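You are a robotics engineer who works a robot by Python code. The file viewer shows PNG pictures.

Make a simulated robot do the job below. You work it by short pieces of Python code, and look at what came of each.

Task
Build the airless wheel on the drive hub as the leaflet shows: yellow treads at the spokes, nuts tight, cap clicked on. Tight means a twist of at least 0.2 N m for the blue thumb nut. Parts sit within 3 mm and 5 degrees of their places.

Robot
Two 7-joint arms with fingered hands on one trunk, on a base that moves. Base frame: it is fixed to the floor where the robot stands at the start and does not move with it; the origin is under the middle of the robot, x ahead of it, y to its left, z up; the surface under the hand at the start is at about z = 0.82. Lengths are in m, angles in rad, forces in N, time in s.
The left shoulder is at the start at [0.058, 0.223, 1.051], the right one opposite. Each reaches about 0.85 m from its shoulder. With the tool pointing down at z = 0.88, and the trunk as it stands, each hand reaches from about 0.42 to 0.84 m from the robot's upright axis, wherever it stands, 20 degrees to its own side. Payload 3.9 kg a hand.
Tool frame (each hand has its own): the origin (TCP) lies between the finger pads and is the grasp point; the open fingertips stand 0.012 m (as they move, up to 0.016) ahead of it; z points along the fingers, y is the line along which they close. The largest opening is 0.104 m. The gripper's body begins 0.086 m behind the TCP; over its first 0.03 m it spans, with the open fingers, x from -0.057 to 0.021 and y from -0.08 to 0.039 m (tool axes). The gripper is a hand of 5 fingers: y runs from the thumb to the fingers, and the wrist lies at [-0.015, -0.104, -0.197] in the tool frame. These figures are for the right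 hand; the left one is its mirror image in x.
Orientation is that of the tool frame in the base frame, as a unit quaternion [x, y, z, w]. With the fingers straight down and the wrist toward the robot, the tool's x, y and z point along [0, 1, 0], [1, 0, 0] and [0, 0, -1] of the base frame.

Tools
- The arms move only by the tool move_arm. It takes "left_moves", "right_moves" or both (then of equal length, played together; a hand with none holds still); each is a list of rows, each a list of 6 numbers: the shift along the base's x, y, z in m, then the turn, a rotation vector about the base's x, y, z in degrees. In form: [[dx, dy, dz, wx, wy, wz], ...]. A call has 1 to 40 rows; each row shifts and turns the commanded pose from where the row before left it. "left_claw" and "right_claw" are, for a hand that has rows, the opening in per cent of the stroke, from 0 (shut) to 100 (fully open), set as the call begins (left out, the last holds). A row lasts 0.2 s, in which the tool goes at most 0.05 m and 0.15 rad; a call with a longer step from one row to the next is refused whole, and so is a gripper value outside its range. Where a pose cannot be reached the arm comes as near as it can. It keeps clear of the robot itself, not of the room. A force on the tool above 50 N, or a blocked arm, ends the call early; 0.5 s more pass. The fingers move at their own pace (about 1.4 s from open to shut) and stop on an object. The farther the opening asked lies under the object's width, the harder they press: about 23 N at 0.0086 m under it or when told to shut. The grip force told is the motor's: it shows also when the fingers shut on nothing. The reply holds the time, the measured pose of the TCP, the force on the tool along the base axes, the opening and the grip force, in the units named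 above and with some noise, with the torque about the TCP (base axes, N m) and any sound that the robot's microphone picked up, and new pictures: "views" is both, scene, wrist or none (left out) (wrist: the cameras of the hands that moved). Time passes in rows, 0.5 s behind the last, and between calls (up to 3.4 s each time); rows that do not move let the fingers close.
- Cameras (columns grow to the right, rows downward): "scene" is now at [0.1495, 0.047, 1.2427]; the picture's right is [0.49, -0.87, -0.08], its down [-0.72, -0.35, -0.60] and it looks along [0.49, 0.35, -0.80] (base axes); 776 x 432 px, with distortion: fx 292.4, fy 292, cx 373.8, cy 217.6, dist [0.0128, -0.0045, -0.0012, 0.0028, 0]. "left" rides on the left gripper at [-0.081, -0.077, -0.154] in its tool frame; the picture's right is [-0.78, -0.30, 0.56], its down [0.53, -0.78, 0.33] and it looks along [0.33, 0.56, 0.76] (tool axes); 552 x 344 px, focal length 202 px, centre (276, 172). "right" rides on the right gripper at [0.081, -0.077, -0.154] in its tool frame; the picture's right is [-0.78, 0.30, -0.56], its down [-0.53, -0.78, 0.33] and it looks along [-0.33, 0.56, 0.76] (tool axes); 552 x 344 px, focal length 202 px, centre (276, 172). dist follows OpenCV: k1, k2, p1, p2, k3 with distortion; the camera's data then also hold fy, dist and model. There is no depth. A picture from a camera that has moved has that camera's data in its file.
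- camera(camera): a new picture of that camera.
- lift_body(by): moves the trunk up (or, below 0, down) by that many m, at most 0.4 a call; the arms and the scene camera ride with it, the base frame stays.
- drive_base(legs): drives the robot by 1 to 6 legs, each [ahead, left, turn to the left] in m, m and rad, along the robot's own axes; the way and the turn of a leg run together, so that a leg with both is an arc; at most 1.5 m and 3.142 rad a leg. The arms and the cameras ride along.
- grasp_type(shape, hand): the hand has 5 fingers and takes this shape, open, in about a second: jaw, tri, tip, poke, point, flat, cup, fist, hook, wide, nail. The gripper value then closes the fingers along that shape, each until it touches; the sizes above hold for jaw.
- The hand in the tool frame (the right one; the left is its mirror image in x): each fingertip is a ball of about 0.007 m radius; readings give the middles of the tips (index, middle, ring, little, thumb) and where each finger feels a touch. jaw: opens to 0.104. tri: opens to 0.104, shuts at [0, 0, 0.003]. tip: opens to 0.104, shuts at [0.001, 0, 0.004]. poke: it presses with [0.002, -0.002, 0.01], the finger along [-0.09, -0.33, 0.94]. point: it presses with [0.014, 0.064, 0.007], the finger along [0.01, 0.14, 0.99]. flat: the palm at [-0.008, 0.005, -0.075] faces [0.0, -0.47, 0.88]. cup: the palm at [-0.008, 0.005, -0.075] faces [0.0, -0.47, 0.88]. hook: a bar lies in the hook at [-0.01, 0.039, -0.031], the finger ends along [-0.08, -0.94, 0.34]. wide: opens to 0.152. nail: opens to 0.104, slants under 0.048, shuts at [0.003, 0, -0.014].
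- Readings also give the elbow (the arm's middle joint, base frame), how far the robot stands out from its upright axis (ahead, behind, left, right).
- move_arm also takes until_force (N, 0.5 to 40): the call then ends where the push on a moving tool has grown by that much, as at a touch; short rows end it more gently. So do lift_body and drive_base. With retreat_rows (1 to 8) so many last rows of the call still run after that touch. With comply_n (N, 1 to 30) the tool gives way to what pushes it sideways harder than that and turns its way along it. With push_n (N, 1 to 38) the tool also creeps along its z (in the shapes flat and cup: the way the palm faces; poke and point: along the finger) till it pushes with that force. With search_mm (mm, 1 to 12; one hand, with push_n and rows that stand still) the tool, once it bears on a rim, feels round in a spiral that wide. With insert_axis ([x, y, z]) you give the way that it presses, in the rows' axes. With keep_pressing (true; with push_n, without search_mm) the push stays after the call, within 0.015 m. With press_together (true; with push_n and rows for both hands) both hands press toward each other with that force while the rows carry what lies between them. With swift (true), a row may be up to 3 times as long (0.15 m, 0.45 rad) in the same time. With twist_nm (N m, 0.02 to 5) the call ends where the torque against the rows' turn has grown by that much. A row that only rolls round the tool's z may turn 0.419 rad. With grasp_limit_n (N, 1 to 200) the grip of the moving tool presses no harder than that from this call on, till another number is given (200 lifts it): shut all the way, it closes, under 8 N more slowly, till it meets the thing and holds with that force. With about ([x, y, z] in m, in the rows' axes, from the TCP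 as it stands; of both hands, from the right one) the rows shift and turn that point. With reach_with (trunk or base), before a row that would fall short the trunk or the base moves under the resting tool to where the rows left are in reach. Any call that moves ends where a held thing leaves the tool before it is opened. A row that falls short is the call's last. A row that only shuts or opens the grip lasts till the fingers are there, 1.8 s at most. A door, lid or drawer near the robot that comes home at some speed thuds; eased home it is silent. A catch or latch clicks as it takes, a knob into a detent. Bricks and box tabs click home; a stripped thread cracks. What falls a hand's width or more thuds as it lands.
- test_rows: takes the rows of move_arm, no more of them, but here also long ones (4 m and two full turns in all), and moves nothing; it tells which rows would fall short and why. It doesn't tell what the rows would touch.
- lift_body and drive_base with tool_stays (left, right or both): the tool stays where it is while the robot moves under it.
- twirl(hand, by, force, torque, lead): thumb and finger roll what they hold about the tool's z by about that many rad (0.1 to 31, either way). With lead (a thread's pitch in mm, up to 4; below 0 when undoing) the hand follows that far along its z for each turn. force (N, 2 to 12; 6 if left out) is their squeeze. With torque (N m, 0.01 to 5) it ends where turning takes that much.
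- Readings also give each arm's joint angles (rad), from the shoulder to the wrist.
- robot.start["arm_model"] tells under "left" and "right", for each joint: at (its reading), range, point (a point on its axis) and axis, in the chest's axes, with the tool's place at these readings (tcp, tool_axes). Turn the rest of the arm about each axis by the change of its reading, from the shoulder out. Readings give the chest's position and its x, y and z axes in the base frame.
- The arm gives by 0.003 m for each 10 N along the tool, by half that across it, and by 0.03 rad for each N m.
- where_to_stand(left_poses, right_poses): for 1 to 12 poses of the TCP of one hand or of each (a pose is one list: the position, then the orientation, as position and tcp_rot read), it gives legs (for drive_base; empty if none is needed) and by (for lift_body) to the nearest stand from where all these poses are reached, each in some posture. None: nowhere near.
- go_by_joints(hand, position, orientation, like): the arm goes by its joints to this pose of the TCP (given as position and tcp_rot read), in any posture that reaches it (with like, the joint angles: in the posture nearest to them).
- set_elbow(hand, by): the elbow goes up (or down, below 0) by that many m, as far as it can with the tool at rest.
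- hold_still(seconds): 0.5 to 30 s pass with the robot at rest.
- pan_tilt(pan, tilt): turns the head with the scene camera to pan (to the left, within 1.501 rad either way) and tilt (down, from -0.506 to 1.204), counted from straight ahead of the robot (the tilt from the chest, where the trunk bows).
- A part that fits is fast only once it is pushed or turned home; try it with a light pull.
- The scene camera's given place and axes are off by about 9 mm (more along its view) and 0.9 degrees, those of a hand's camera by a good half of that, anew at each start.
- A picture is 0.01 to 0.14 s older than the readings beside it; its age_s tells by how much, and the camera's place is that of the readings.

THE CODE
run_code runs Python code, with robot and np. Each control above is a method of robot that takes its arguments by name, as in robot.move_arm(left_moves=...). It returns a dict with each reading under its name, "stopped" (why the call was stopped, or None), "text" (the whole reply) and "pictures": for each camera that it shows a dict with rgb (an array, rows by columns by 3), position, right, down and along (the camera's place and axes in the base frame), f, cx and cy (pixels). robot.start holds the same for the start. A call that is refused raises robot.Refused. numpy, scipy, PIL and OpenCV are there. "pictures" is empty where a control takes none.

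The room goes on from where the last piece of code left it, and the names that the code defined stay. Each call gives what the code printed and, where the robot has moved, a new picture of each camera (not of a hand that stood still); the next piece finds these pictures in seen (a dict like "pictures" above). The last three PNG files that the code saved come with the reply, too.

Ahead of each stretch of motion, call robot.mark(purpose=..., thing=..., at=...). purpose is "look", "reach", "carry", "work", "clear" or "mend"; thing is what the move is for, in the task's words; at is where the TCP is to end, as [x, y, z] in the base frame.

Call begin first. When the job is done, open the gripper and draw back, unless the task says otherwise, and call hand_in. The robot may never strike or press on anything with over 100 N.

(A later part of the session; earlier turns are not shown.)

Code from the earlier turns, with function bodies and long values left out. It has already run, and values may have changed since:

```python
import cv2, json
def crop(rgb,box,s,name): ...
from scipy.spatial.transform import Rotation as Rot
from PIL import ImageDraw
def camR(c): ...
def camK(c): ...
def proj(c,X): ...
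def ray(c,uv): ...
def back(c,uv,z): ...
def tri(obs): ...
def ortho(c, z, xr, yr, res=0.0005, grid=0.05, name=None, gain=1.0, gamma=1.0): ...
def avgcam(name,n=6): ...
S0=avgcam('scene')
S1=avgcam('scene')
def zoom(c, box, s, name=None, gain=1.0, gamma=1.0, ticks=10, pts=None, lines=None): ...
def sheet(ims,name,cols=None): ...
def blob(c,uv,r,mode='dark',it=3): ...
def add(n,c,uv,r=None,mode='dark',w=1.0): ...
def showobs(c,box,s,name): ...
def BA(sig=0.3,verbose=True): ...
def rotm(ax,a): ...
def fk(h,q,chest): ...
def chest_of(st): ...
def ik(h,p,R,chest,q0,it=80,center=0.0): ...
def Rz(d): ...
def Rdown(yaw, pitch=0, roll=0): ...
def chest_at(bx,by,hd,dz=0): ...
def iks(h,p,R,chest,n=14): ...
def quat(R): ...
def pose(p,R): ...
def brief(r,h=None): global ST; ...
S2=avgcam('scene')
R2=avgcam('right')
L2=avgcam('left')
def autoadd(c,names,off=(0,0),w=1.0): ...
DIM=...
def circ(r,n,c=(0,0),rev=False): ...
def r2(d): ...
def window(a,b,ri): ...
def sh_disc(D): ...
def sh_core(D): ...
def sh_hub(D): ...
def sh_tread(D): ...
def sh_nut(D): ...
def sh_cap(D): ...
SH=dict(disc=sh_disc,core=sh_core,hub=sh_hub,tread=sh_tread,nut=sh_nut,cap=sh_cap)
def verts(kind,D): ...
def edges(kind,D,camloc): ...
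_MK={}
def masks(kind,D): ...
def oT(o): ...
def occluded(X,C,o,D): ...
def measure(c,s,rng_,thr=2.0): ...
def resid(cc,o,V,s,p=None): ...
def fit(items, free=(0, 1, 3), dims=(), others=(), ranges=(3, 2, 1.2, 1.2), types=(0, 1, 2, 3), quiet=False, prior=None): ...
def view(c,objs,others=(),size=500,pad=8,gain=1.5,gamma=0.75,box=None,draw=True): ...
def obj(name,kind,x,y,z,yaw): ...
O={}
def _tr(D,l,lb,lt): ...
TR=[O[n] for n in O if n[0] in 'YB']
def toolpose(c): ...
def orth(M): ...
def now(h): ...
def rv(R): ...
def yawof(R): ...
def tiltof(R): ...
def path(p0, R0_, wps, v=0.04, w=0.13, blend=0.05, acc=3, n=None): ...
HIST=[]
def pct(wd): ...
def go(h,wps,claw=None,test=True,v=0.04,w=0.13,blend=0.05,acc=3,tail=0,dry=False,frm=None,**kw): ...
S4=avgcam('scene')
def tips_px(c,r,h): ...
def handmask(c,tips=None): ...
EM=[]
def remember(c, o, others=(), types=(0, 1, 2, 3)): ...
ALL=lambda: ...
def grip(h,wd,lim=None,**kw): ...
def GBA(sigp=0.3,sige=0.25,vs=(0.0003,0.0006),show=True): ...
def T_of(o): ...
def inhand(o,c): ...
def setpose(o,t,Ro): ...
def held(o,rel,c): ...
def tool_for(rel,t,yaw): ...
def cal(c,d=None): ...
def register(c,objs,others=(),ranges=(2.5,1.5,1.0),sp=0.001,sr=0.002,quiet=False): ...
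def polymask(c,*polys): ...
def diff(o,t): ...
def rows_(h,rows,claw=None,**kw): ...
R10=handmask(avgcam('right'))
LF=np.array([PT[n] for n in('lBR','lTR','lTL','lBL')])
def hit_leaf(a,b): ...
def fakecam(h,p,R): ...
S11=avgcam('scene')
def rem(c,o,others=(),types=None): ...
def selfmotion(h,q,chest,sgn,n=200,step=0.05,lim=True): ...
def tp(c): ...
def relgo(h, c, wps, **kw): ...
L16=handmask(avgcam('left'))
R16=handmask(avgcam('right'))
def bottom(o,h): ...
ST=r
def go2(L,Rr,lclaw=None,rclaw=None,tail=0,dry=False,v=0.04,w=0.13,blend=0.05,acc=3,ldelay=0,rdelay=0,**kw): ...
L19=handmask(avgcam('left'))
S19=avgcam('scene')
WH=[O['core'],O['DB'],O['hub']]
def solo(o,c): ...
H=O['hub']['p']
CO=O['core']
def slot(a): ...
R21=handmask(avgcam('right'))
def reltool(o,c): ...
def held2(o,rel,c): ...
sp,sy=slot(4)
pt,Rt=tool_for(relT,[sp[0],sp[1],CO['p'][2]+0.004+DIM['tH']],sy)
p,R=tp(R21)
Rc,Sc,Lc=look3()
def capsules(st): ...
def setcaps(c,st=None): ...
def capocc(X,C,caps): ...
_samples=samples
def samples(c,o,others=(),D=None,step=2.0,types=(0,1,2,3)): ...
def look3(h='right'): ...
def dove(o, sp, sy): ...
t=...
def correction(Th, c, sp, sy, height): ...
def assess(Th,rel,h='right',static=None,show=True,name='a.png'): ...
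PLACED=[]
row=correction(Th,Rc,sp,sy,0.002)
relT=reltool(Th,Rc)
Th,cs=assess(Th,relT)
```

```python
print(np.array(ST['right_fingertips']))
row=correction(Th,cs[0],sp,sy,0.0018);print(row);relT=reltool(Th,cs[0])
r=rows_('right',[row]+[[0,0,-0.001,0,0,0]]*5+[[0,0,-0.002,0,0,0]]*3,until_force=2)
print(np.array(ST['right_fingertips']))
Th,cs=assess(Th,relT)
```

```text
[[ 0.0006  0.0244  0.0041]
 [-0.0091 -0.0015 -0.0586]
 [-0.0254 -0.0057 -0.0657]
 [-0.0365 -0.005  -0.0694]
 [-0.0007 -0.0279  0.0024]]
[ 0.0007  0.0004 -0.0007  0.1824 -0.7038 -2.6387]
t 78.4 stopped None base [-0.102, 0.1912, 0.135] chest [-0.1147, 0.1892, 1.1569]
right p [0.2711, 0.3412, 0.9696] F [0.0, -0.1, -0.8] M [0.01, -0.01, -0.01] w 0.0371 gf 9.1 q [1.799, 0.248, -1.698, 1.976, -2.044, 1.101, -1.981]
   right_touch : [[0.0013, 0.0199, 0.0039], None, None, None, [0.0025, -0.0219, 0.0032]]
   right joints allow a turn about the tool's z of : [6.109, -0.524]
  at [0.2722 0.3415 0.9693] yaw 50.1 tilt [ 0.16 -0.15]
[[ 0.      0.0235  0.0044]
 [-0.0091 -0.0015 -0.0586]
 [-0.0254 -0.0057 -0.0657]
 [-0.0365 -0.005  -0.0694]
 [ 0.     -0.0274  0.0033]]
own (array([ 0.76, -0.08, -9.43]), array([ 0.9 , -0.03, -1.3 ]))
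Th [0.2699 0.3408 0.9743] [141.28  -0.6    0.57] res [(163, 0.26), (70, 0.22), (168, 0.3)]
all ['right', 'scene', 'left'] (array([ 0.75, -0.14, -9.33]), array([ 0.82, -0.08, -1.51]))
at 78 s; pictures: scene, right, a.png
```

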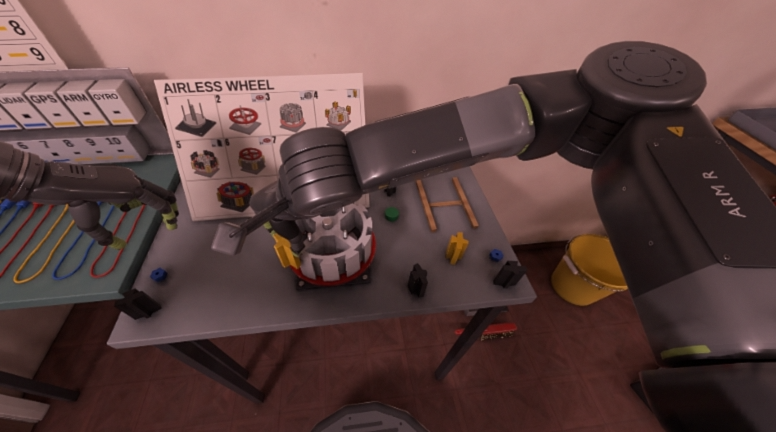

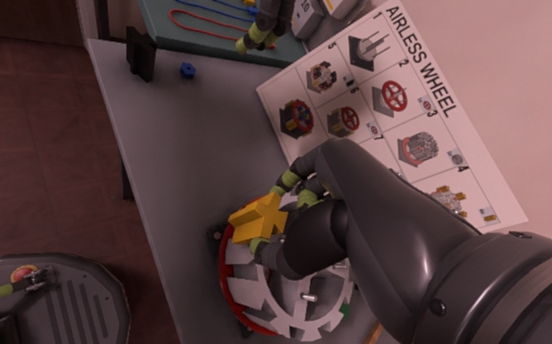

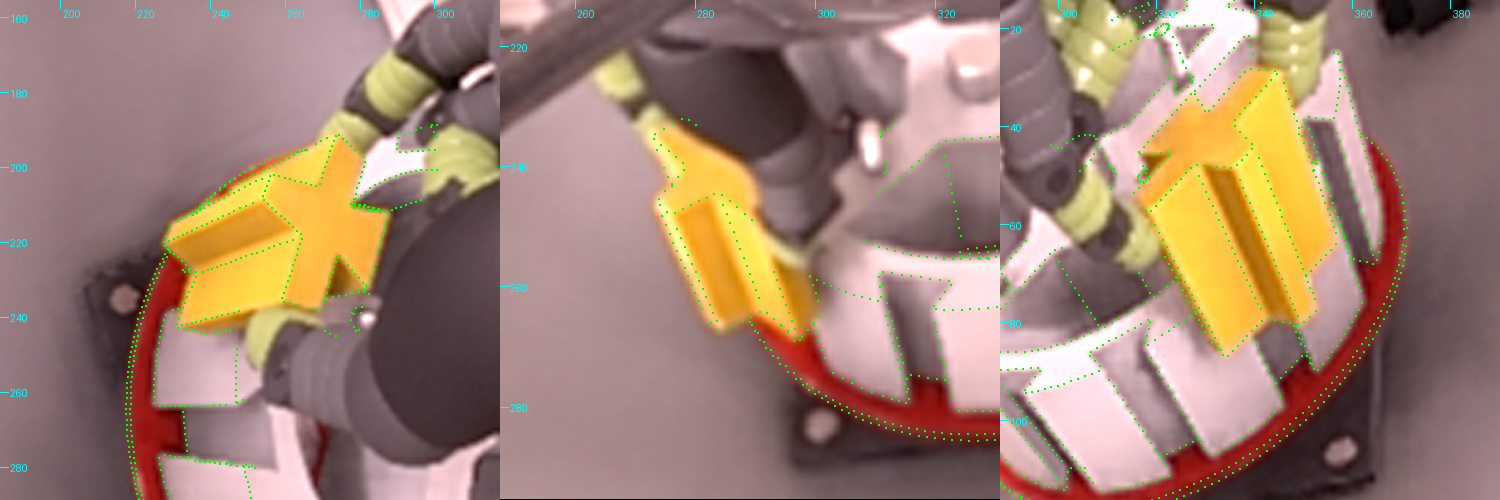

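```python
def centre_row(Th,c,k=1.0):
    # sideways and turning correction that keeps the tread in line with its slot
    t,R=oT(Th);row=correction(Th,c,sp,sy,t[2]-DIM['tH']-CO['p'][2]);row[2]=0;return row*k
row=centre_row(Th,cs[0],0.7)+[0,0,-0.004,0,0,0];print(row);relT=reltool(Th,cs[0])
r=rows_('right',[row]+[[0,0,-0.0049,0,0,0]]*8+[[0,0,-0.003,0,0,0]]*4,until_force=4)
Th,cs=assess(Th,relT)
```

```text
[-0.0001 -0.0009 -0.004   0.4247 -0.3917  1.0561]
t 81.5 stopped None base [-0.102, 0.1912, 0.135] chest [-0.1148, 0.1889, 1.1569]
right p [0.2714, 0.3396, 0.9149] F [0.0, 0.9, 1.3] M [0.01, -0.01, 0.0] w 0.0303 gf 5.5 q [1.693, 0.243, -1.778, 1.979, -2.213, 1.059, -1.927]
   right_touch : [[0.0002, 0.0199, 0.0047], None, None, None, [-0.0002, -0.0221, 0.0032]]
   right joints allow a turn about the tool's z of : [6.109, -0.524]
  at [0.2703 0.3399 0.9157] yaw 50.5 tilt [ 0.56 -0.58]
own (array([  1.55,   0.28, -59.4 ]), array([ 0.4 , -0.05,  0.63]))
Th [0.2683 0.3402 0.9244] [143.26  -0.12   0.26] res [(154, 0.18), (58, 0.29), (131, 0.25)]
all ['right', 'scene', 'left'] (array([  1.76,   0.42, -59.19]), array([ 0.25, -0.13,  0.46]))
at 82 s; pictures: scene, right, a.png
```

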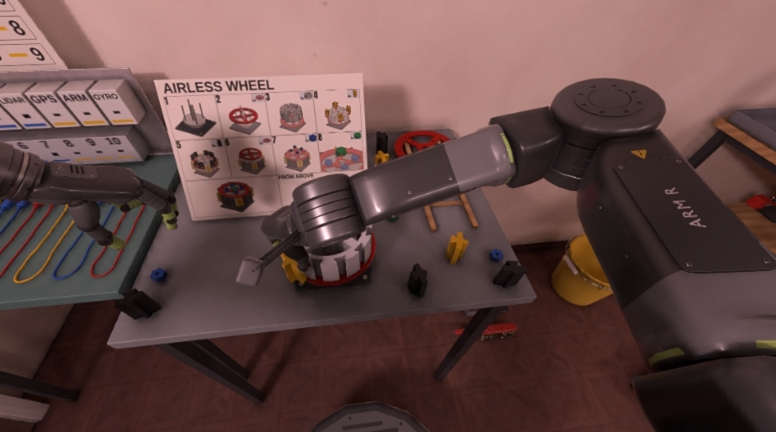

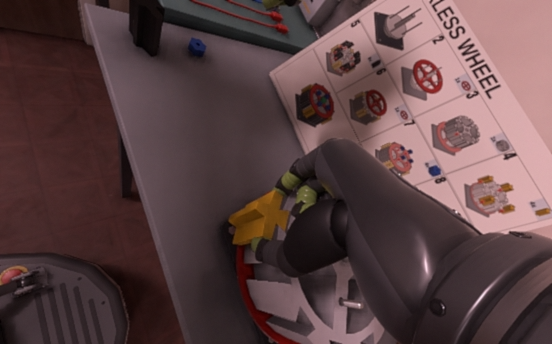

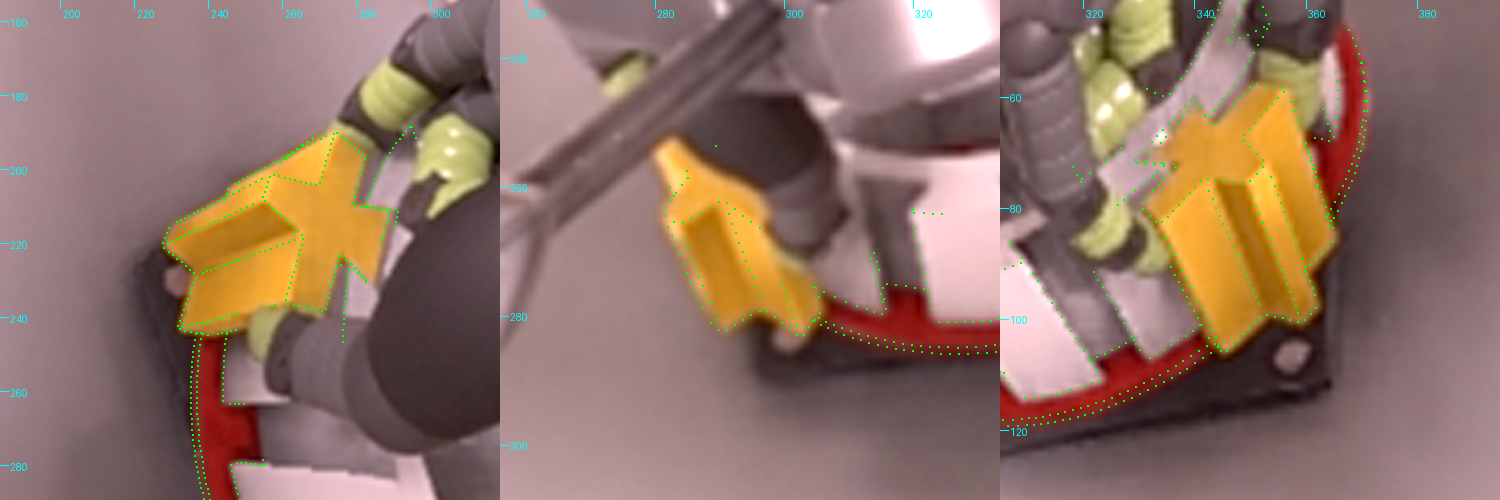

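```python
TH=8.2;RT=Rz(TH)
def W_(u,v,z): return RT@np.array([u,v,z])
def U_(p): return np.asarray(p)@RT
c=cal(S2)
print('wall foot',[U_(back(c,uv,0)) for uv in((513,251.5),(545,248.5),(600,244))])
print('leaflet',U_(LF),'hub',U_(H[:3]),'base',U_([-0.102,0.1912,0]))
zoom(S2,(480,200,680,300),6,'a.png',2,0.7)
G=np.array([W_(u,v,0.83) for u in(0.72,0.77,0.82) for v in np.arange(0.16,0.63,0.05)]+[W_(u,0.6,0.83) for u in(0.68,)])
ch=chest_of(ST);q0=np.array([1.8,0.3,-1.7,0.9,-1.9,1.0,-2.0]);res=[]
for du in(0.12,):
 ch2=(ch[0]+W_(du,0,0),ch[1])
 for u in(0.70,0.74,0.78):
  for v in(0.16,0.24,0.32):
   for z in(1.14,):
    for yaw in(8,25,45):
     for pit in(-30,-15,0):
      for rol in(-20,0,20):
        p=W_(u,v,z);R=Rdown(yaw,pit,rol);fc=fakecam('right',p,R);uu=proj(fc,G)
        ok=(uu[:,0]>8)&(uu[:,0]<544)&(uu[:,1]>8)&(uu[:,1]<336);ui=np.clip(uu.round().astype(int),0,[551,343]);ok&=~R10['mask'][ui[:,1],ui[:,0]]
        ok&=~np.array([hit_leaf(fc['position'],g) for g in G])
        if ok.mean()>=0.75:
            q,e=ik('right',p,R,ch2,q0,40,0.1)
            if e<1e-3:res.append((round(ok.mean(),2),du,u,v,z,yaw,pit,rol,np.round(q,2),np.round(U_(fc['position']),2)))
for a in sorted(res,key=lambda a:(-a[0],a[5]+abs(a[6])+abs(a[7])))[:15]:print(a)
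```

```text
wall foot [array([ 0.8467, -0.717 ,  0.    ]), array([ 0.8469, -0.9063,  0.    ]), array([ 0.8427, -1.236 ,  0.    ])]
leaflet [[0.5115 0.1369 0.823 ]
 [0.6592 0.1377 1.0836]
 [0.6602 0.5556 1.0825]
 [0.512  0.5577 0.8208]] hub [0.3789 0.2325 0.8586] base [-0.0737  0.2038  0.    ]
(np.float64(1.0), 0.12, 0.74, 0.16, 1.14, 8, 0, 20, array([ 1.89,  0.21, -1.51,  0.81, -1.6 ,  1.12, -2.39]), array([0.66, 0.18, 1.31]))
(np.float64(1.0), 0.12, 0.74, 0.16, 1.14, 25, 0, 20, array([ 1.85,  0.13, -1.37,  0.54, -1.44,  1.19, -2.91]), array([0.66, 0.16, 1.31]))
(np.float64(0.97), 0.12, 0.7, 0.16, 1.14, 8, 0, 20, array([ 1.91,  0.34, -1.53,  1.11, -1.65,  1.14, -2.21]), array([0.62, 0.18, 1.31]))
(np.float64(0.97), 0.12, 0.7, 0.16, 1.14, 8, -15, 20, array([ 1.91,  0.14, -1.48,  0.64, -1.46,  1.38, -2.45]), array([0.67, 0.18, 1.33]))
(np.float64(0.94), 0.12, 0.7, 0.24, 1.14, 8, 0, 0, array([ 1.99, -0.09, -1.66,  0.69, -1.7 ,  1.32, -2.33]), array([0.62, 0.32, 1.29]))
(np.float64(0.94), 0.12, 0.74, 0.16, 1.14, 25, 0, 0, array([ 1.93,  0.05, -1.55,  0.58, -1.6 ,  1.22, -2.88]), array([0.64, 0.22, 1.29]))
(np.float64(0.94), 0.12, 0.7, 0.24, 1.14, 8, -15, 20, array([ 1.92, -0.14, -1.46,  0.31, -1.47,  1.38, -2.5 ]), array([0.67, 0.26, 1.33]))
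(np.float64(0.94), 0.12, 0.7, 0.16, 1.14, 25, 0, 20, array([ 1.85,  0.32, -1.41,  0.94, -1.48,  1.16, -2.67]), array([0.62, 0.16, 1.31]))
(np.float64(0.9), 0.12, 0.74, 0.24, 1.14, 8, 0, 20, array([ 1.9 , -0.01, -1.52,  0.6 , -1.61,  1.11, -2.37]), array([0.66, 0.26, 1.31]))
(np.float64(0.84), 0.12, 0.7, 0.24, 1.14, 8, 0, 20, array([ 1.92,  0.14, -1.55,  0.96, -1.66,  1.13, -2.14]), array([0.62, 0.26, 1.31]))
(np.float64(0.81), 0.12, 0.7, 0.24, 1.14, 25, 0, 20, array([ 1.86,  0.12, -1.44,  0.81, -1.5 ,  1.13, -2.61]), array([0.62, 0.24, 1.31]))
(np.float64(0.77), 0.12, 0.7, 0.16, 1.14, 8, 0, 0, array([ 2.  ,  0.16, -1.67,  0.95, -1.71,  1.31, -2.32]), array([0.62, 0.24, 1.29]))
at 82 s; pictures: a.png
```

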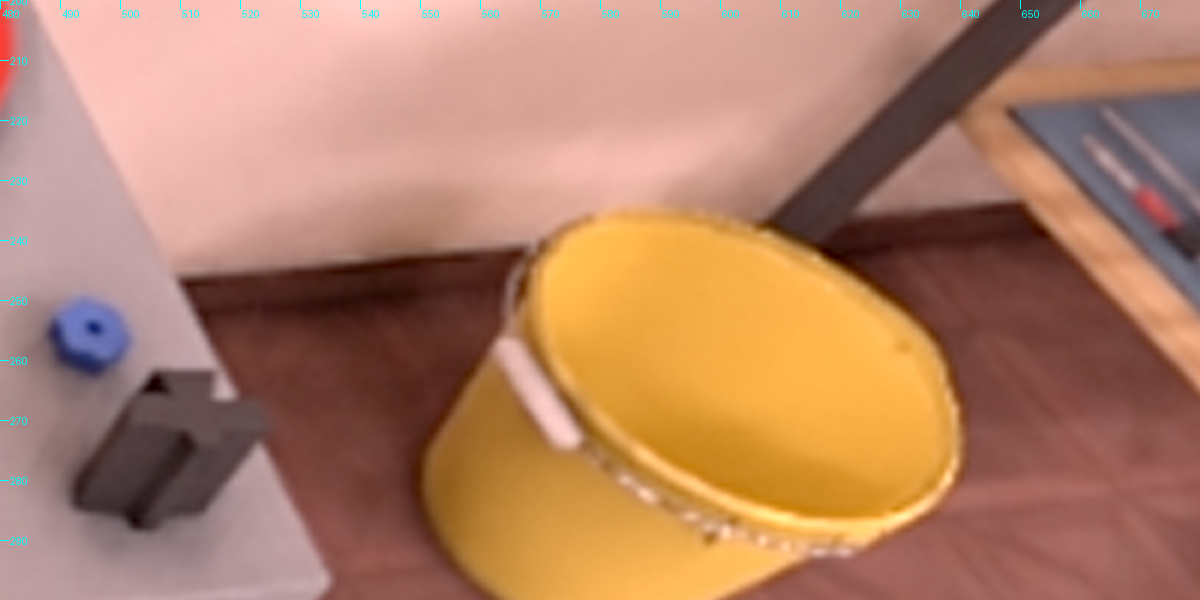

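```python
def placed(name,a):
    o=O[name];old=dict(o);old['name']=name+'_0';old['p']=o['p'].copy()
    # keep the old table pose for the frozen calibration data
    for i,e in enumerate(EM):
        if e[1] is o:EM[i]=(e[0],old,e[2])
    s,y_=slot(a);o['p']=np.r_[s+[0,0,0.0003],np.radians(y_),0,0];PLACED.append(o);TR[:]=[t for t in TR if t is not o];SLOTS[a]=name
SLOTS={}
def slot(a):
    c=CO['p'];ph=np.degrees(c[3])+15+30*a;return np.array([c[0]+0.0914*np.cos(np.radians(ph)),c[1]+0.0914*np.sin(np.radians(ph)),c[2]-0.001]),(ph+180)%360-180
robot.mark(purpose='clear',thing='yellow tread',at=[0.27,0.34,1.0])
r=grip('right',0.058)
placed('Y1',4)
p,R=now('right')
robot.mark(purpose='look',thing='parts hidden behind the leaflet',at=[float(x) for x in W_(0.73,0.16,1.15)])
r=go('right',[(p+[0,0,0.09],R),(W_(0.50,0.18,1.14),Rdown(15,0,12)),(W_(0.61,0.16,1.15),Rdown(8.2,0,20))],blend=0.06)
r=robot.drive_base(legs=[[0.12,0,0]]);brief(r)
r=robot.hold_still(seconds=0.5);brief(r)
RB,SB,LB=look3()
zoom(RB,(0,0,400,300),4,'a.png',2,0.7,20)
```

```text
t 82.9 stopped None base [-0.102, 0.1912, 0.135] chest [-0.1148, 0.1892, 1.1569]
right p [0.2713, 0.34, 0.9148] F [0.1, 0.0, 0.4] M [-0.02, 0.01, -0.02] w 0.0569 gf 0.2 q [1.693, 0.243, -1.778, 1.979, -2.217, 1.059, -1.925]
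   left_mean force : [-0.21, 0.06, -0.1]
   right_mean force : [0.16, -0.21, 0.38]
   right joints allow a turn about the tool's z of : [6.109, -0.524]
[[ 0.      0.0359  0.0044]
 [-0.0085 -0.0036 -0.0482]
 [-0.0005 -0.0368  0.0029]]
t 86.2 stopped None base [-0.102, 0.1912, 0.135] chest [-0.1152, 0.1892, 1.1554]
right p [0.5823, 0.2454, 1.1483] F [-0.4, 0.0, -1.2] M [-0.01, -0.01, 0.0] w 0.057 gf 0.0 q [1.885, 0.246, -1.461, 0.869, -1.637, 1.152, -2.377]
   right joints allow a turn about the tool's z of : [0.698, -0.349]
  at [0.5818 0.2457 1.1477] err mm [ 0.9  0.3 -2.3] rot err [ 0.15 -0.22  0.47] rows 14
t 88.2 stopped None base [0.015, 0.2052, 0.143] chest [0.0032, 0.2048, 1.1562]
left p [0.3848, 0.5758, 0.9892] F [-0.2, -0.8, 0.6] M [-0.03, 0.02, 0.0] w 0.0559 gf 0.1 q [1.527, 1.389, -1.356, 1.908, 1.918, -1.126, -0.555]
right p [0.6991, 0.261, 1.1493] F [0.0, 0.3, 0.7] M [0.01, -0.03, 0.0] w 0.057 gf 0.0 q [1.887, 0.248, -1.461, 0.871, -1.639, 1.152, -2.375]
t 88.7 stopped None base [0.0149, 0.2051, 0.143] chest [0.0037, 0.205, 1.1561]
left p [0.385, 0.576, 0.9881] F [-0.2, 0.8, 0.1] M [0.0, 0.0, -0.01] w 0.0559 gf 0.1 q [1.527, 1.388, -1.358, 1.906, 1.918, -1.126, -0.555]
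right p [0.6985, 0.2614, 1.1491] F [-0.5, -0.3, -0.5] M [-0.02, 0.01, -0.02] w 0.057 gf 0.1 q [1.885, 0.246, -1.461, 0.867, -1.637, 1.152, -2.377]
   left_mean force : [-0.01, -0.11, 0.28]
   right_mean force : [-0.26, -0.14, 0.1]
at 89 s; pictures: scene, right, left, a.png
```

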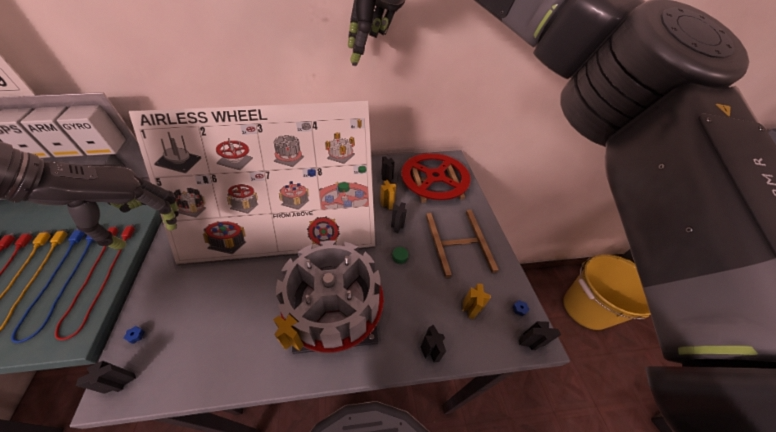

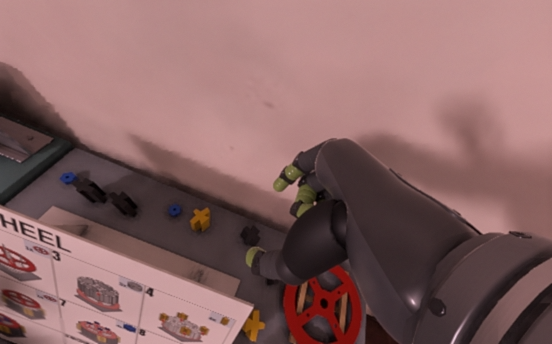

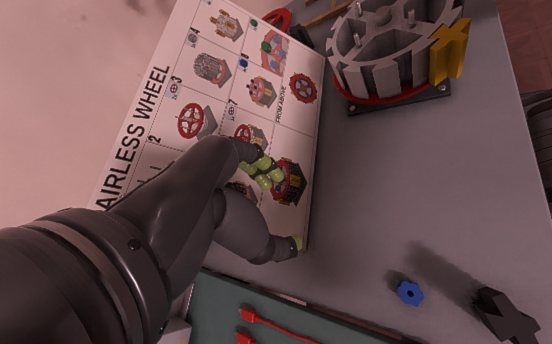

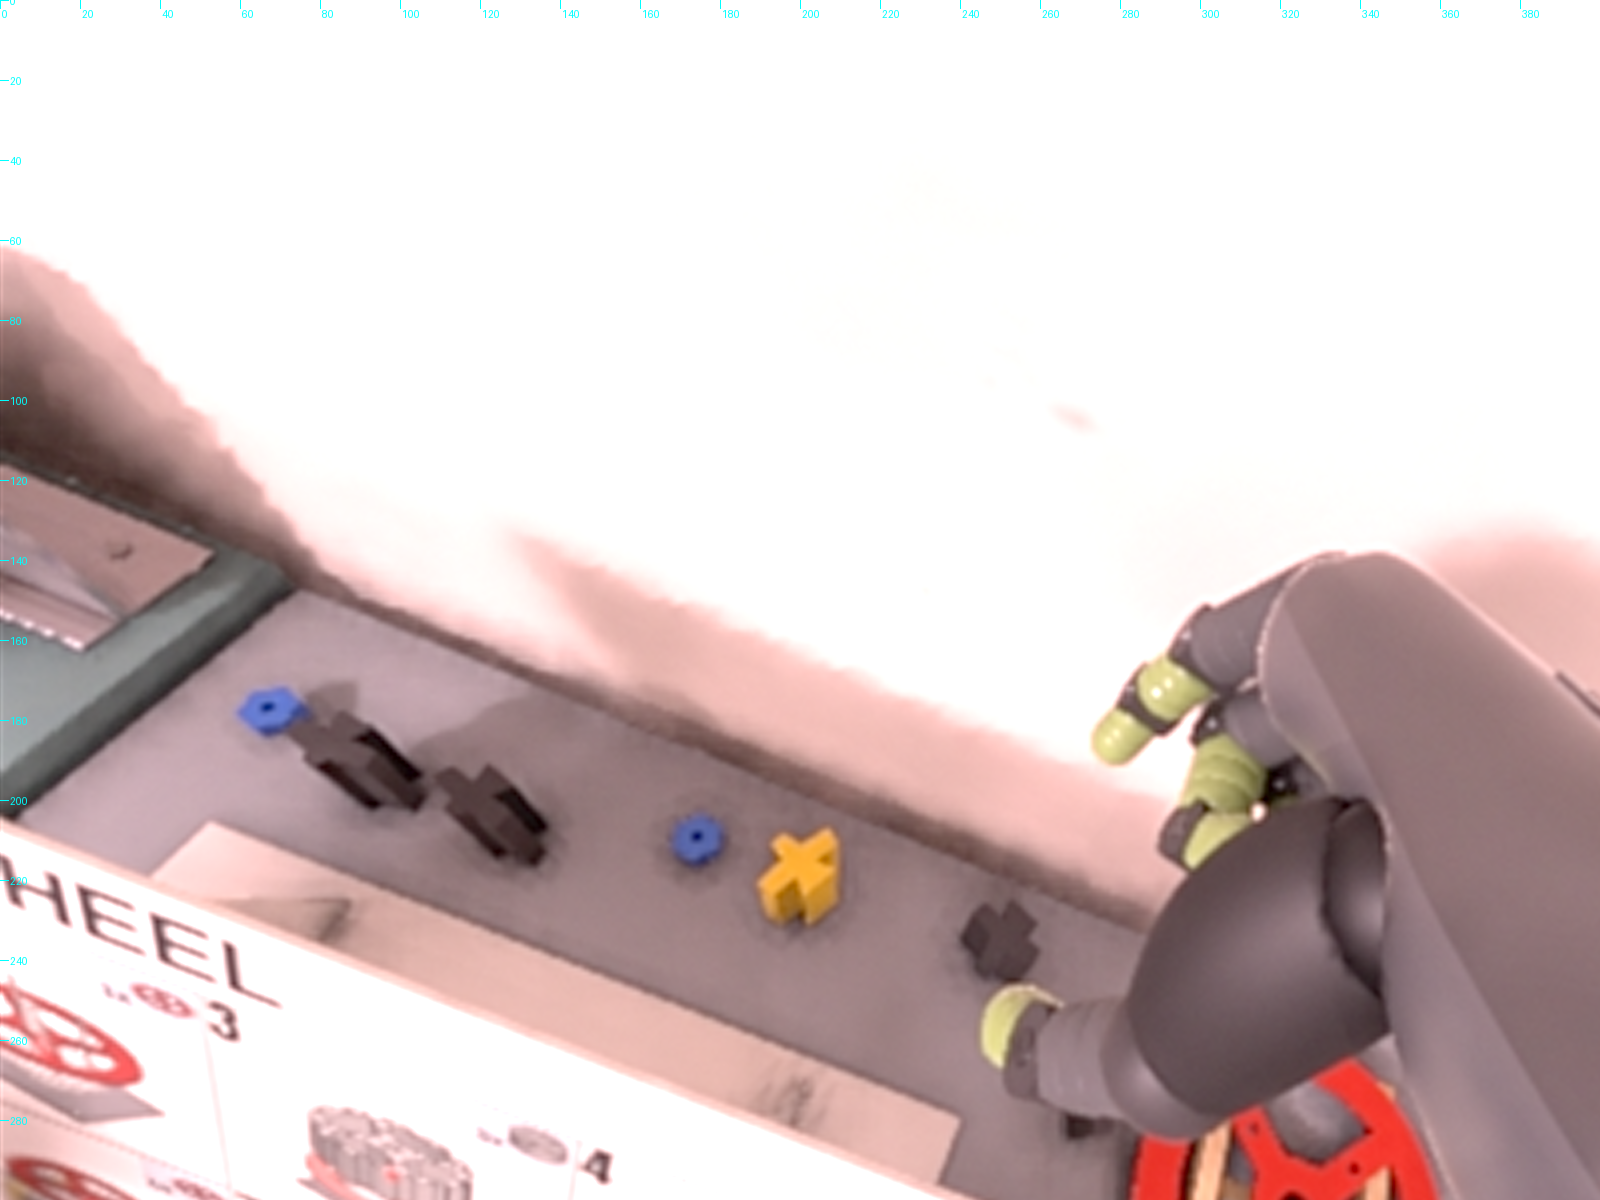

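```python
ZT=0.879;TAB=0.820
def sh_nut(D):
    a=np.arange(36)*np.pi/18;r_=(D['nR']+D['nr'])/2+(D['nR']-D['nr'])/2*np.cos(6*a)
    return [([np.c_[r_*np.cos(a),r_*np.sin(a)],circ(D['nh'],10,rev=True)],-D['nH'],0)]
SH['nut']=sh_nut;_MK.clear()
for n in('Y3','B3','B4','B5'):O[n]['p'][2]=ZT
register(RB,[O['D2'],O['Y3']],[],ranges=(2,1.2))
c=cal(RB)
ims=[]
for n,uv in dict(Y4=(200,215),B7=(117,198),B8=(83,185),B5=(251,233)).items():
    p=back(c,uv,ZT);print(n,p,U_(p));ims.append(ortho(c,ZT,(p[0]-0.04,p[0]+0.04),(p[1]-0.04,p[1]+0.04),0.0002,0.02,None,3.5 if n[0]=='B' else 1.5,0.7))
for n,uv in dict(N3=(174,208.6),N4=(66.7,176.6)).items():
    p=back(c,uv,0.834);print(n,p,U_(p))
sheet(ims,'a.png')
print('stand',[U_(back(c,uv,0.822)) for uv in((53,205.5),(240,279))],'table',[U_(back(c,uv,0.82)) for uv in((75,147),(290,236),(5,203))])
ortho(c,0.82,(0.55,0.9),(0.0,0.9),0.0006,0.05,'b.png',2,0.7)
print(tri([(cal(RB),(68.5,140)),(cal(SB),(152,165))]))
zoom(SB,(0,80,220,220),6,'c.png',1.6,0.75)
```

```text
reg right shift(base) mm [ 1.1 -0.7 -3.3] rot [ 0.01 -0.07  0.18] [('D2', 173, 0.28), ('Y3', 58, 0.48)]
Y4 [0.7343 0.379  0.879 ] [0.7808 0.2704 0.879 ]
B7 [0.6805 0.5329 0.879 ] [0.7496 0.4304 0.879 ]
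B8 [0.6692 0.6012 0.879 ] [0.7481 0.4996 0.879 ]
B5 [0.7565 0.2663 0.879 ] [0.7868 0.1557 0.879 ]
N3 [0.7282 0.4472 0.834 ] [0.7845 0.3387 0.834 ]
N4 [0.6714 0.6749 0.834 ] [0.7608 0.5722 0.834 ]
stand [array([0.7011, 0.5539, 0.822 ]), array([0.7034, 0.1381, 0.822 ])] table [array([0.8339, 0.6273, 0.82  ]), array([0.835 , 0.0567, 0.82  ]), array([0.6744, 0.6277, 0.82  ])]
(array([0.7483, 0.8242, 0.7977]), [array([-11.2,  -7.1]), array([10.4,  4.3])])
at 89 s; pictures: a.png, b.png, c.png
```

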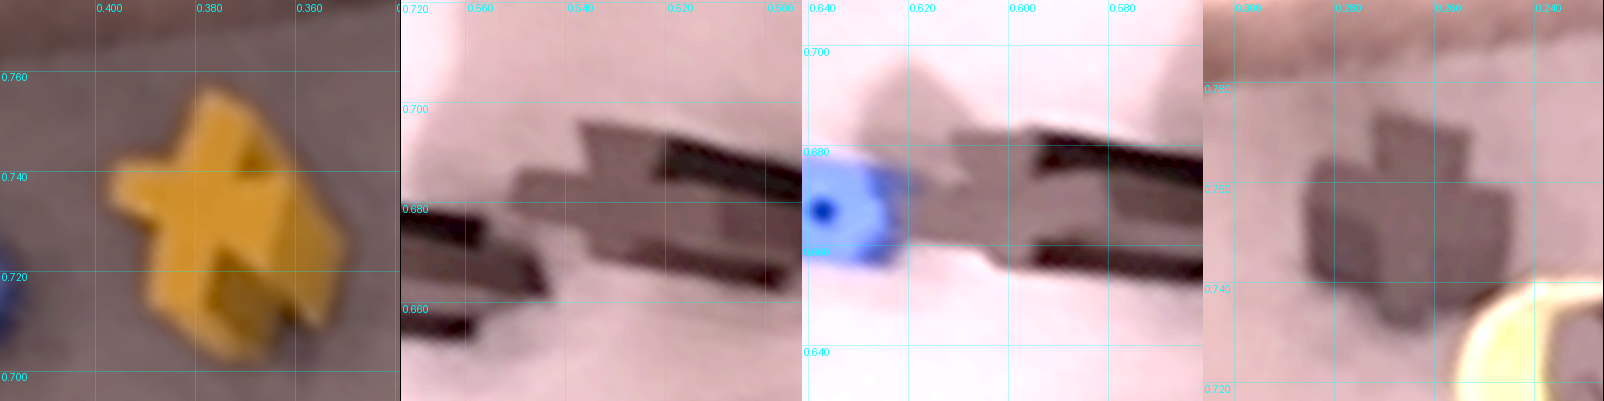

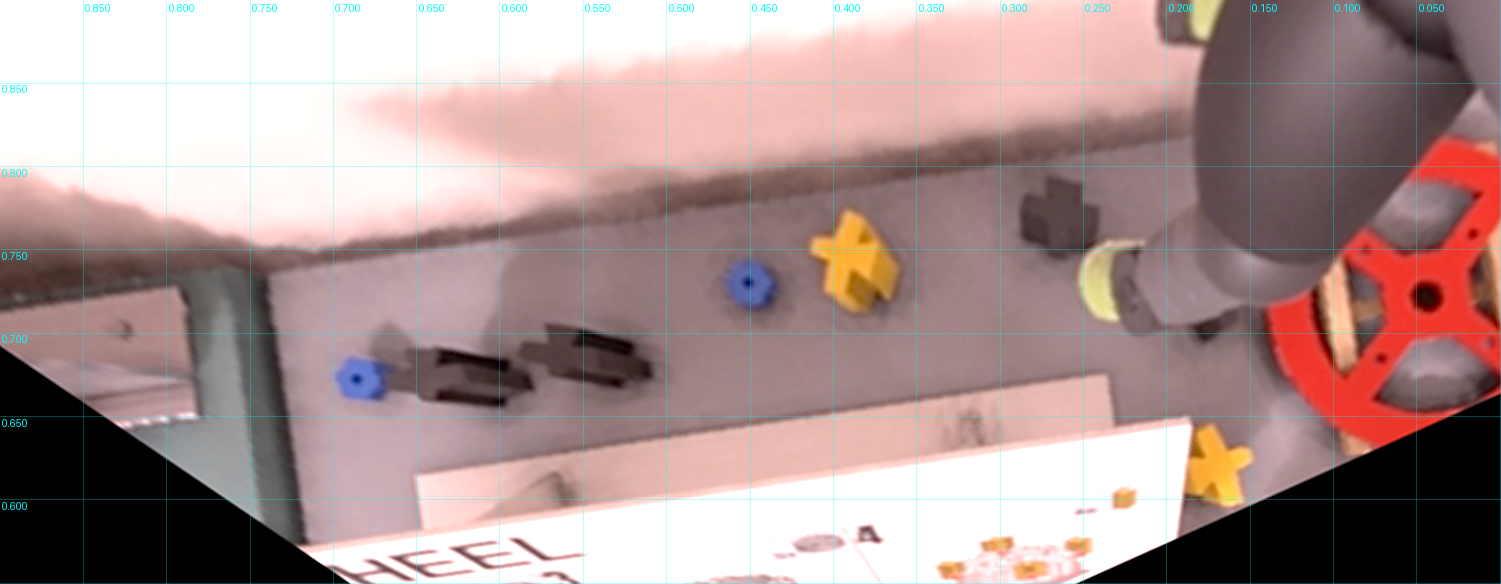

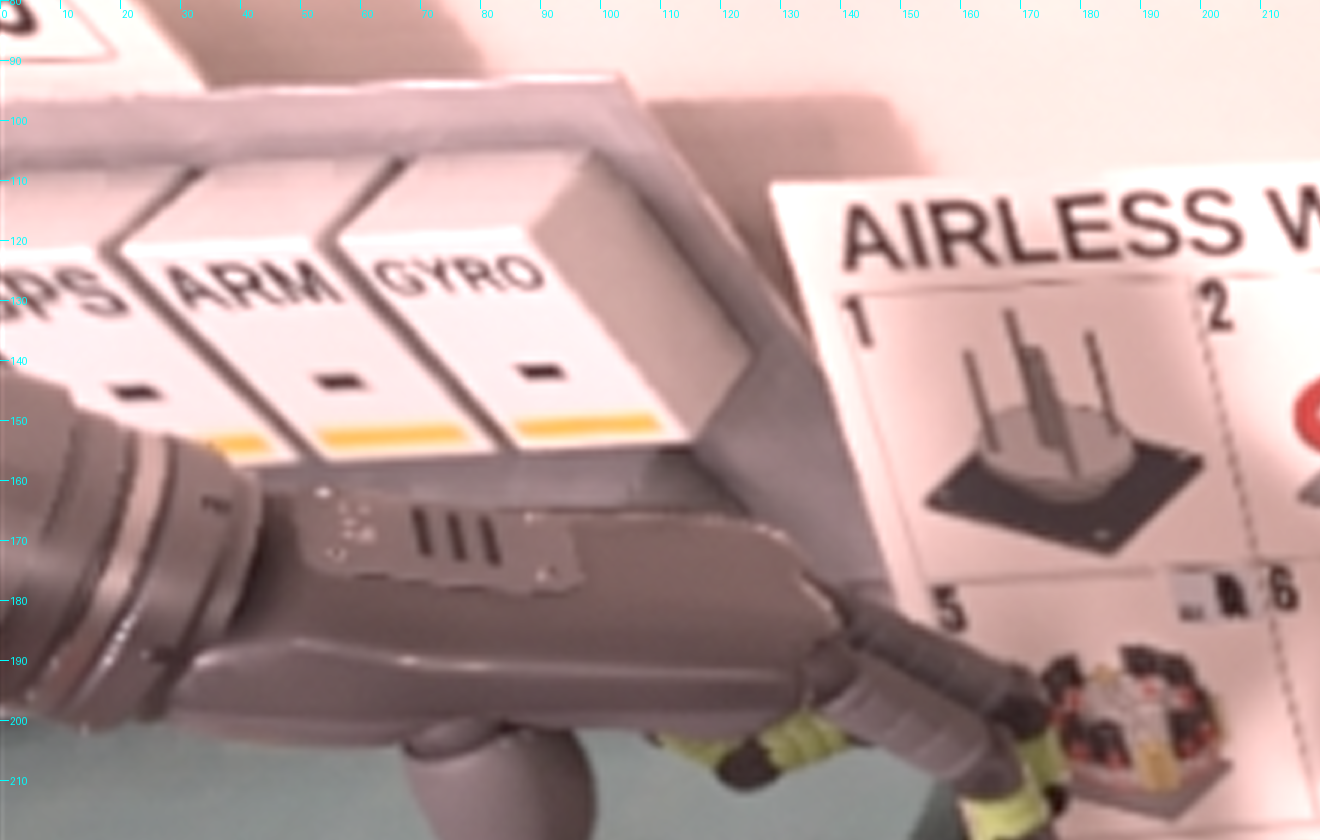

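```python
obj('Y4','ytread',0.7335,0.379,ZT,72);obj('B7','tread',0.6795,0.530,ZT,170);obj('B8','tread',0.667,0.602,ZT,177);O['B5']['p'][:4]=[0.7555,0.2655,ZT,np.radians(171)]
obj('N3','nut',0.7282,0.4472,0.834,0);obj('N4','nut',0.6714,0.6749,0.834,0)
for n in('Y4','B7','B8'):fit([(O[n],[RB])],(0,1,3),ranges=(2,1.5,1));TR.append(O[n])
fit([(O['B5'],[RB,S0,R16,L16])],(0,1,3),ranges=(2,1.5,1),others=TR)
def drawcaps(c,caps,s=2):
    I=zoom(c,(0,0,c['rgb'].shape[1],c['rgb'].shape[0]),s,None,2.0,0.7,0);d=ImageDraw.Draw(I,'RGBA');cc=cal(c)
    for a,b,r_ in caps:
        n=max(2,int(np.linalg.norm(b-a)/r_*1.0)+1)
        for q in a+np.linspace(0,1,n)[:,None]*(b-a):
            v=q-cc['position'];L=np.linalg.norm(v)
            if v@cc['along']<0.06 or L<r_*1.1:continue
            v/=L;e1=np.cross(v,[0,0,1.]);e1/=np.linalg.norm(e1);e2=np.cross(v,e1);t=np.linspace(0,2*np.pi,25)[:,None]
            rr=r_*L/np.sqrt(L*L-r_*r_);u=proj(cc,q+rr*(np.cos(t)*e1+np.sin(t)*e2))*s
            d.line([tuple(x) for x in u],fill=(0,255,0,130))
    return I
hs={round(x[1]['t'],1):x[1] for x in HIST};print(list(hs))
K=capsules(hs[13.3]);drawcaps(S4,K['right'][0][1:]+K['right'][1],3).crop((1100,200,2328,800)).save('a.png')
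K=capsules(hs[69.4]);drawcaps(S19,K['right'][0][1:]+K['right'][1]+K['left'][0][1:]+K['left'][1],2).save('b.png')
K=capsules(hs[34.0]);drawcaps(S11,K['right'][0][1:]+K['right'][1]+K['left'][0][1:]+K['left'][1],2).save('c.png')
```

```text
Y4 [0.7338 0.3787 0.879 ] [75.34  0.    0.  ] res [(78, 0.16)]
B7 [0.6802 0.53   0.879 ] [173.38   0.     0.  ] res [(92, 0.15)]
B8 [0.6677 0.6011 0.879 ] [186.69   0.     0.  ] res [(107, 0.27)]
B5 [0.7564 0.2643 0.879 ] [169.42   0.     0.  ] res [(47, 0.24), (86, 0.13), (86, 0.33), (69, 0.24)]
[13.3, 14.4, 19.1, 24.4, 27.8, 34.0, 35.1, 41.0, 43.5, 48.0, 51.0, 56.2, 69.4, 70.6, 75.7, 76.2, 78.4, 81.5, 86.2]
at 89 s; pictures: a.png, b.png, c.png
```

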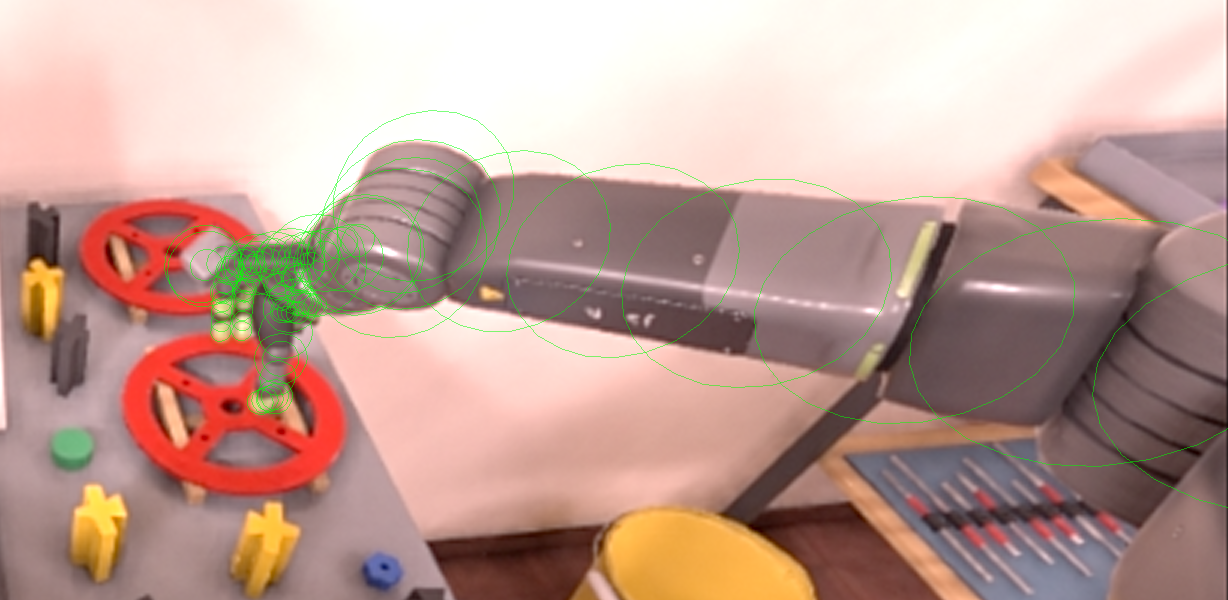

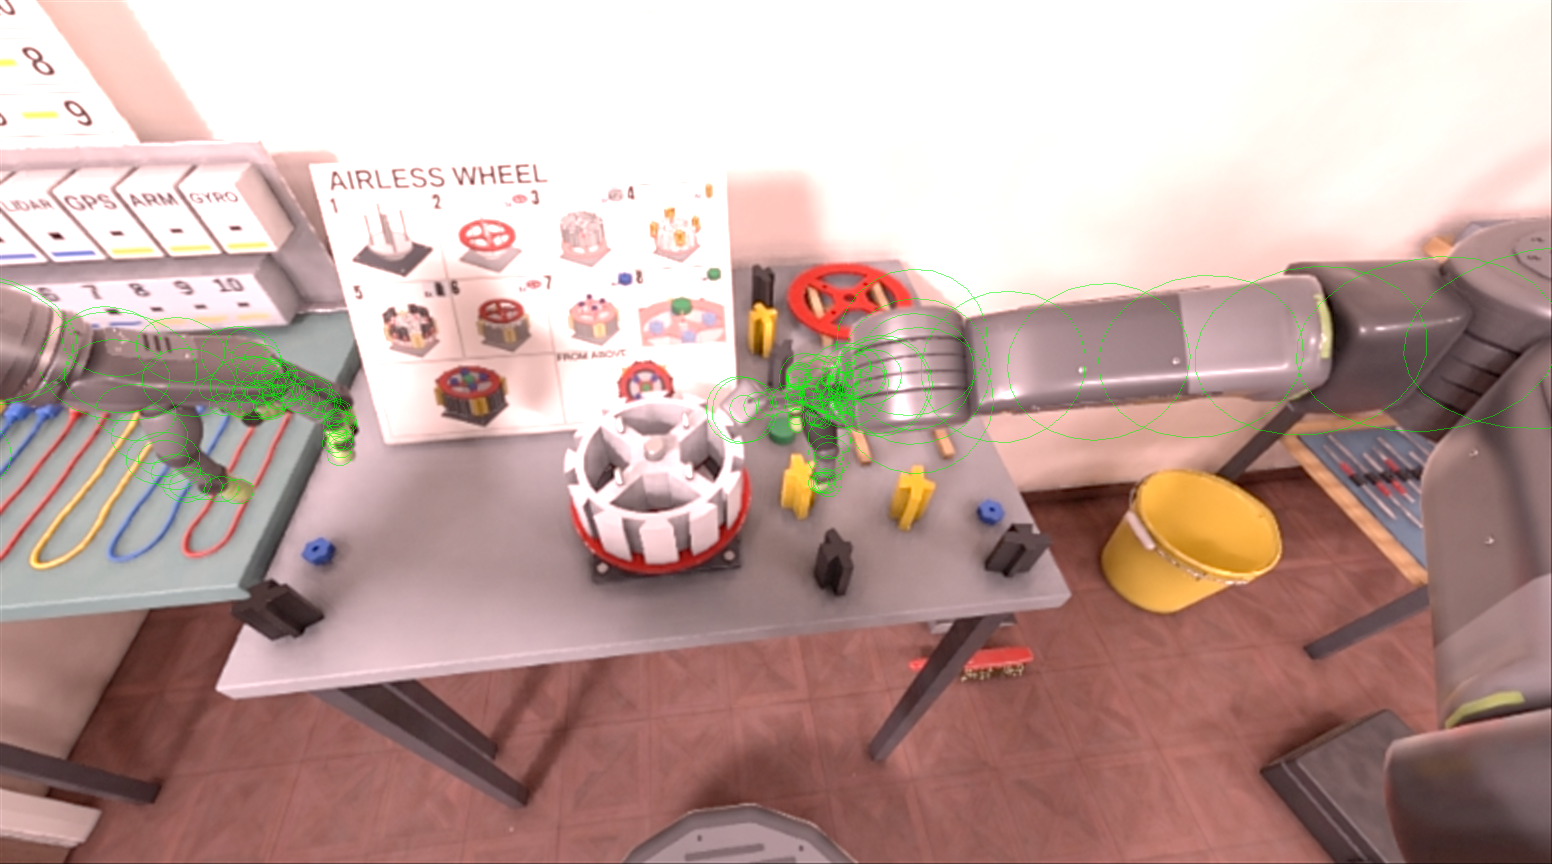

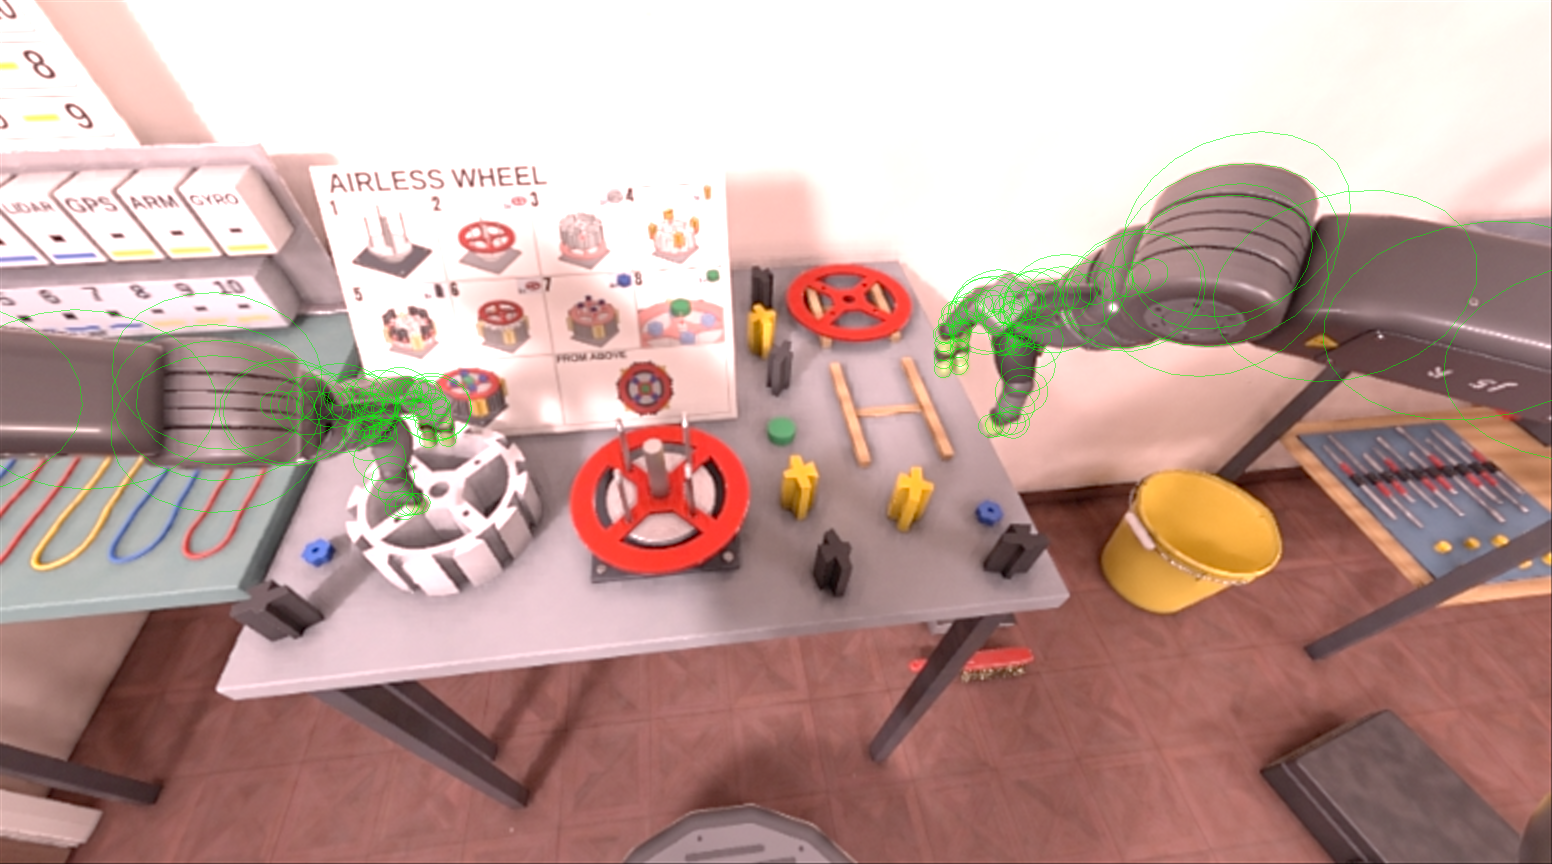

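```python
zoom(S2,(40,50,200,190),5,'a.png',1.6,0.75)
sheet([zoom(L2,(400,190,552,344),4.5,None,2.5,0.6),zoom(L19,(400,60,552,280),4,None,2.5,0.6),zoom(R2,(10,240,220,344),4,None,2.5,0.6)],'b.png')
c=cal(S2)
print('legs',[U_(back(c,uv,0)) for uv in((258,402),(245,378),(439,380),(75,401))],U_(back(cal(S1),(400,379),0)),U_(back(cal(S1),(406,353),0)))
print('panel',[ (U_(x[0]),x[1]) for x in (tri([(cal(SB),(103.5,92.5)),(cal(S2),(130.5,70.7)),(cal(S1),(511,64.5))]),)])
zoom(S1,(440,30,540,150),8,'c.png',1.6,0.75)
```

```text
legs [array([0.2703, 0.6033, 0.    ]), array([0.3634, 0.668 , 0.    ]), array([ 0.2638, -0.1316,  0.    ]), array([0.3568, 1.3154, 0.    ])] [0.2825 0.5829 0.    ] [0.361  0.6621 0.    ]
panel [(array([0.7661, 0.6559, 1.0657]), [array([-0.8,  0.6]), array([ 0.2, -0.1]), array([ 0.6, -0.3])])]
at 89 s; pictures: a.png, c.png
```

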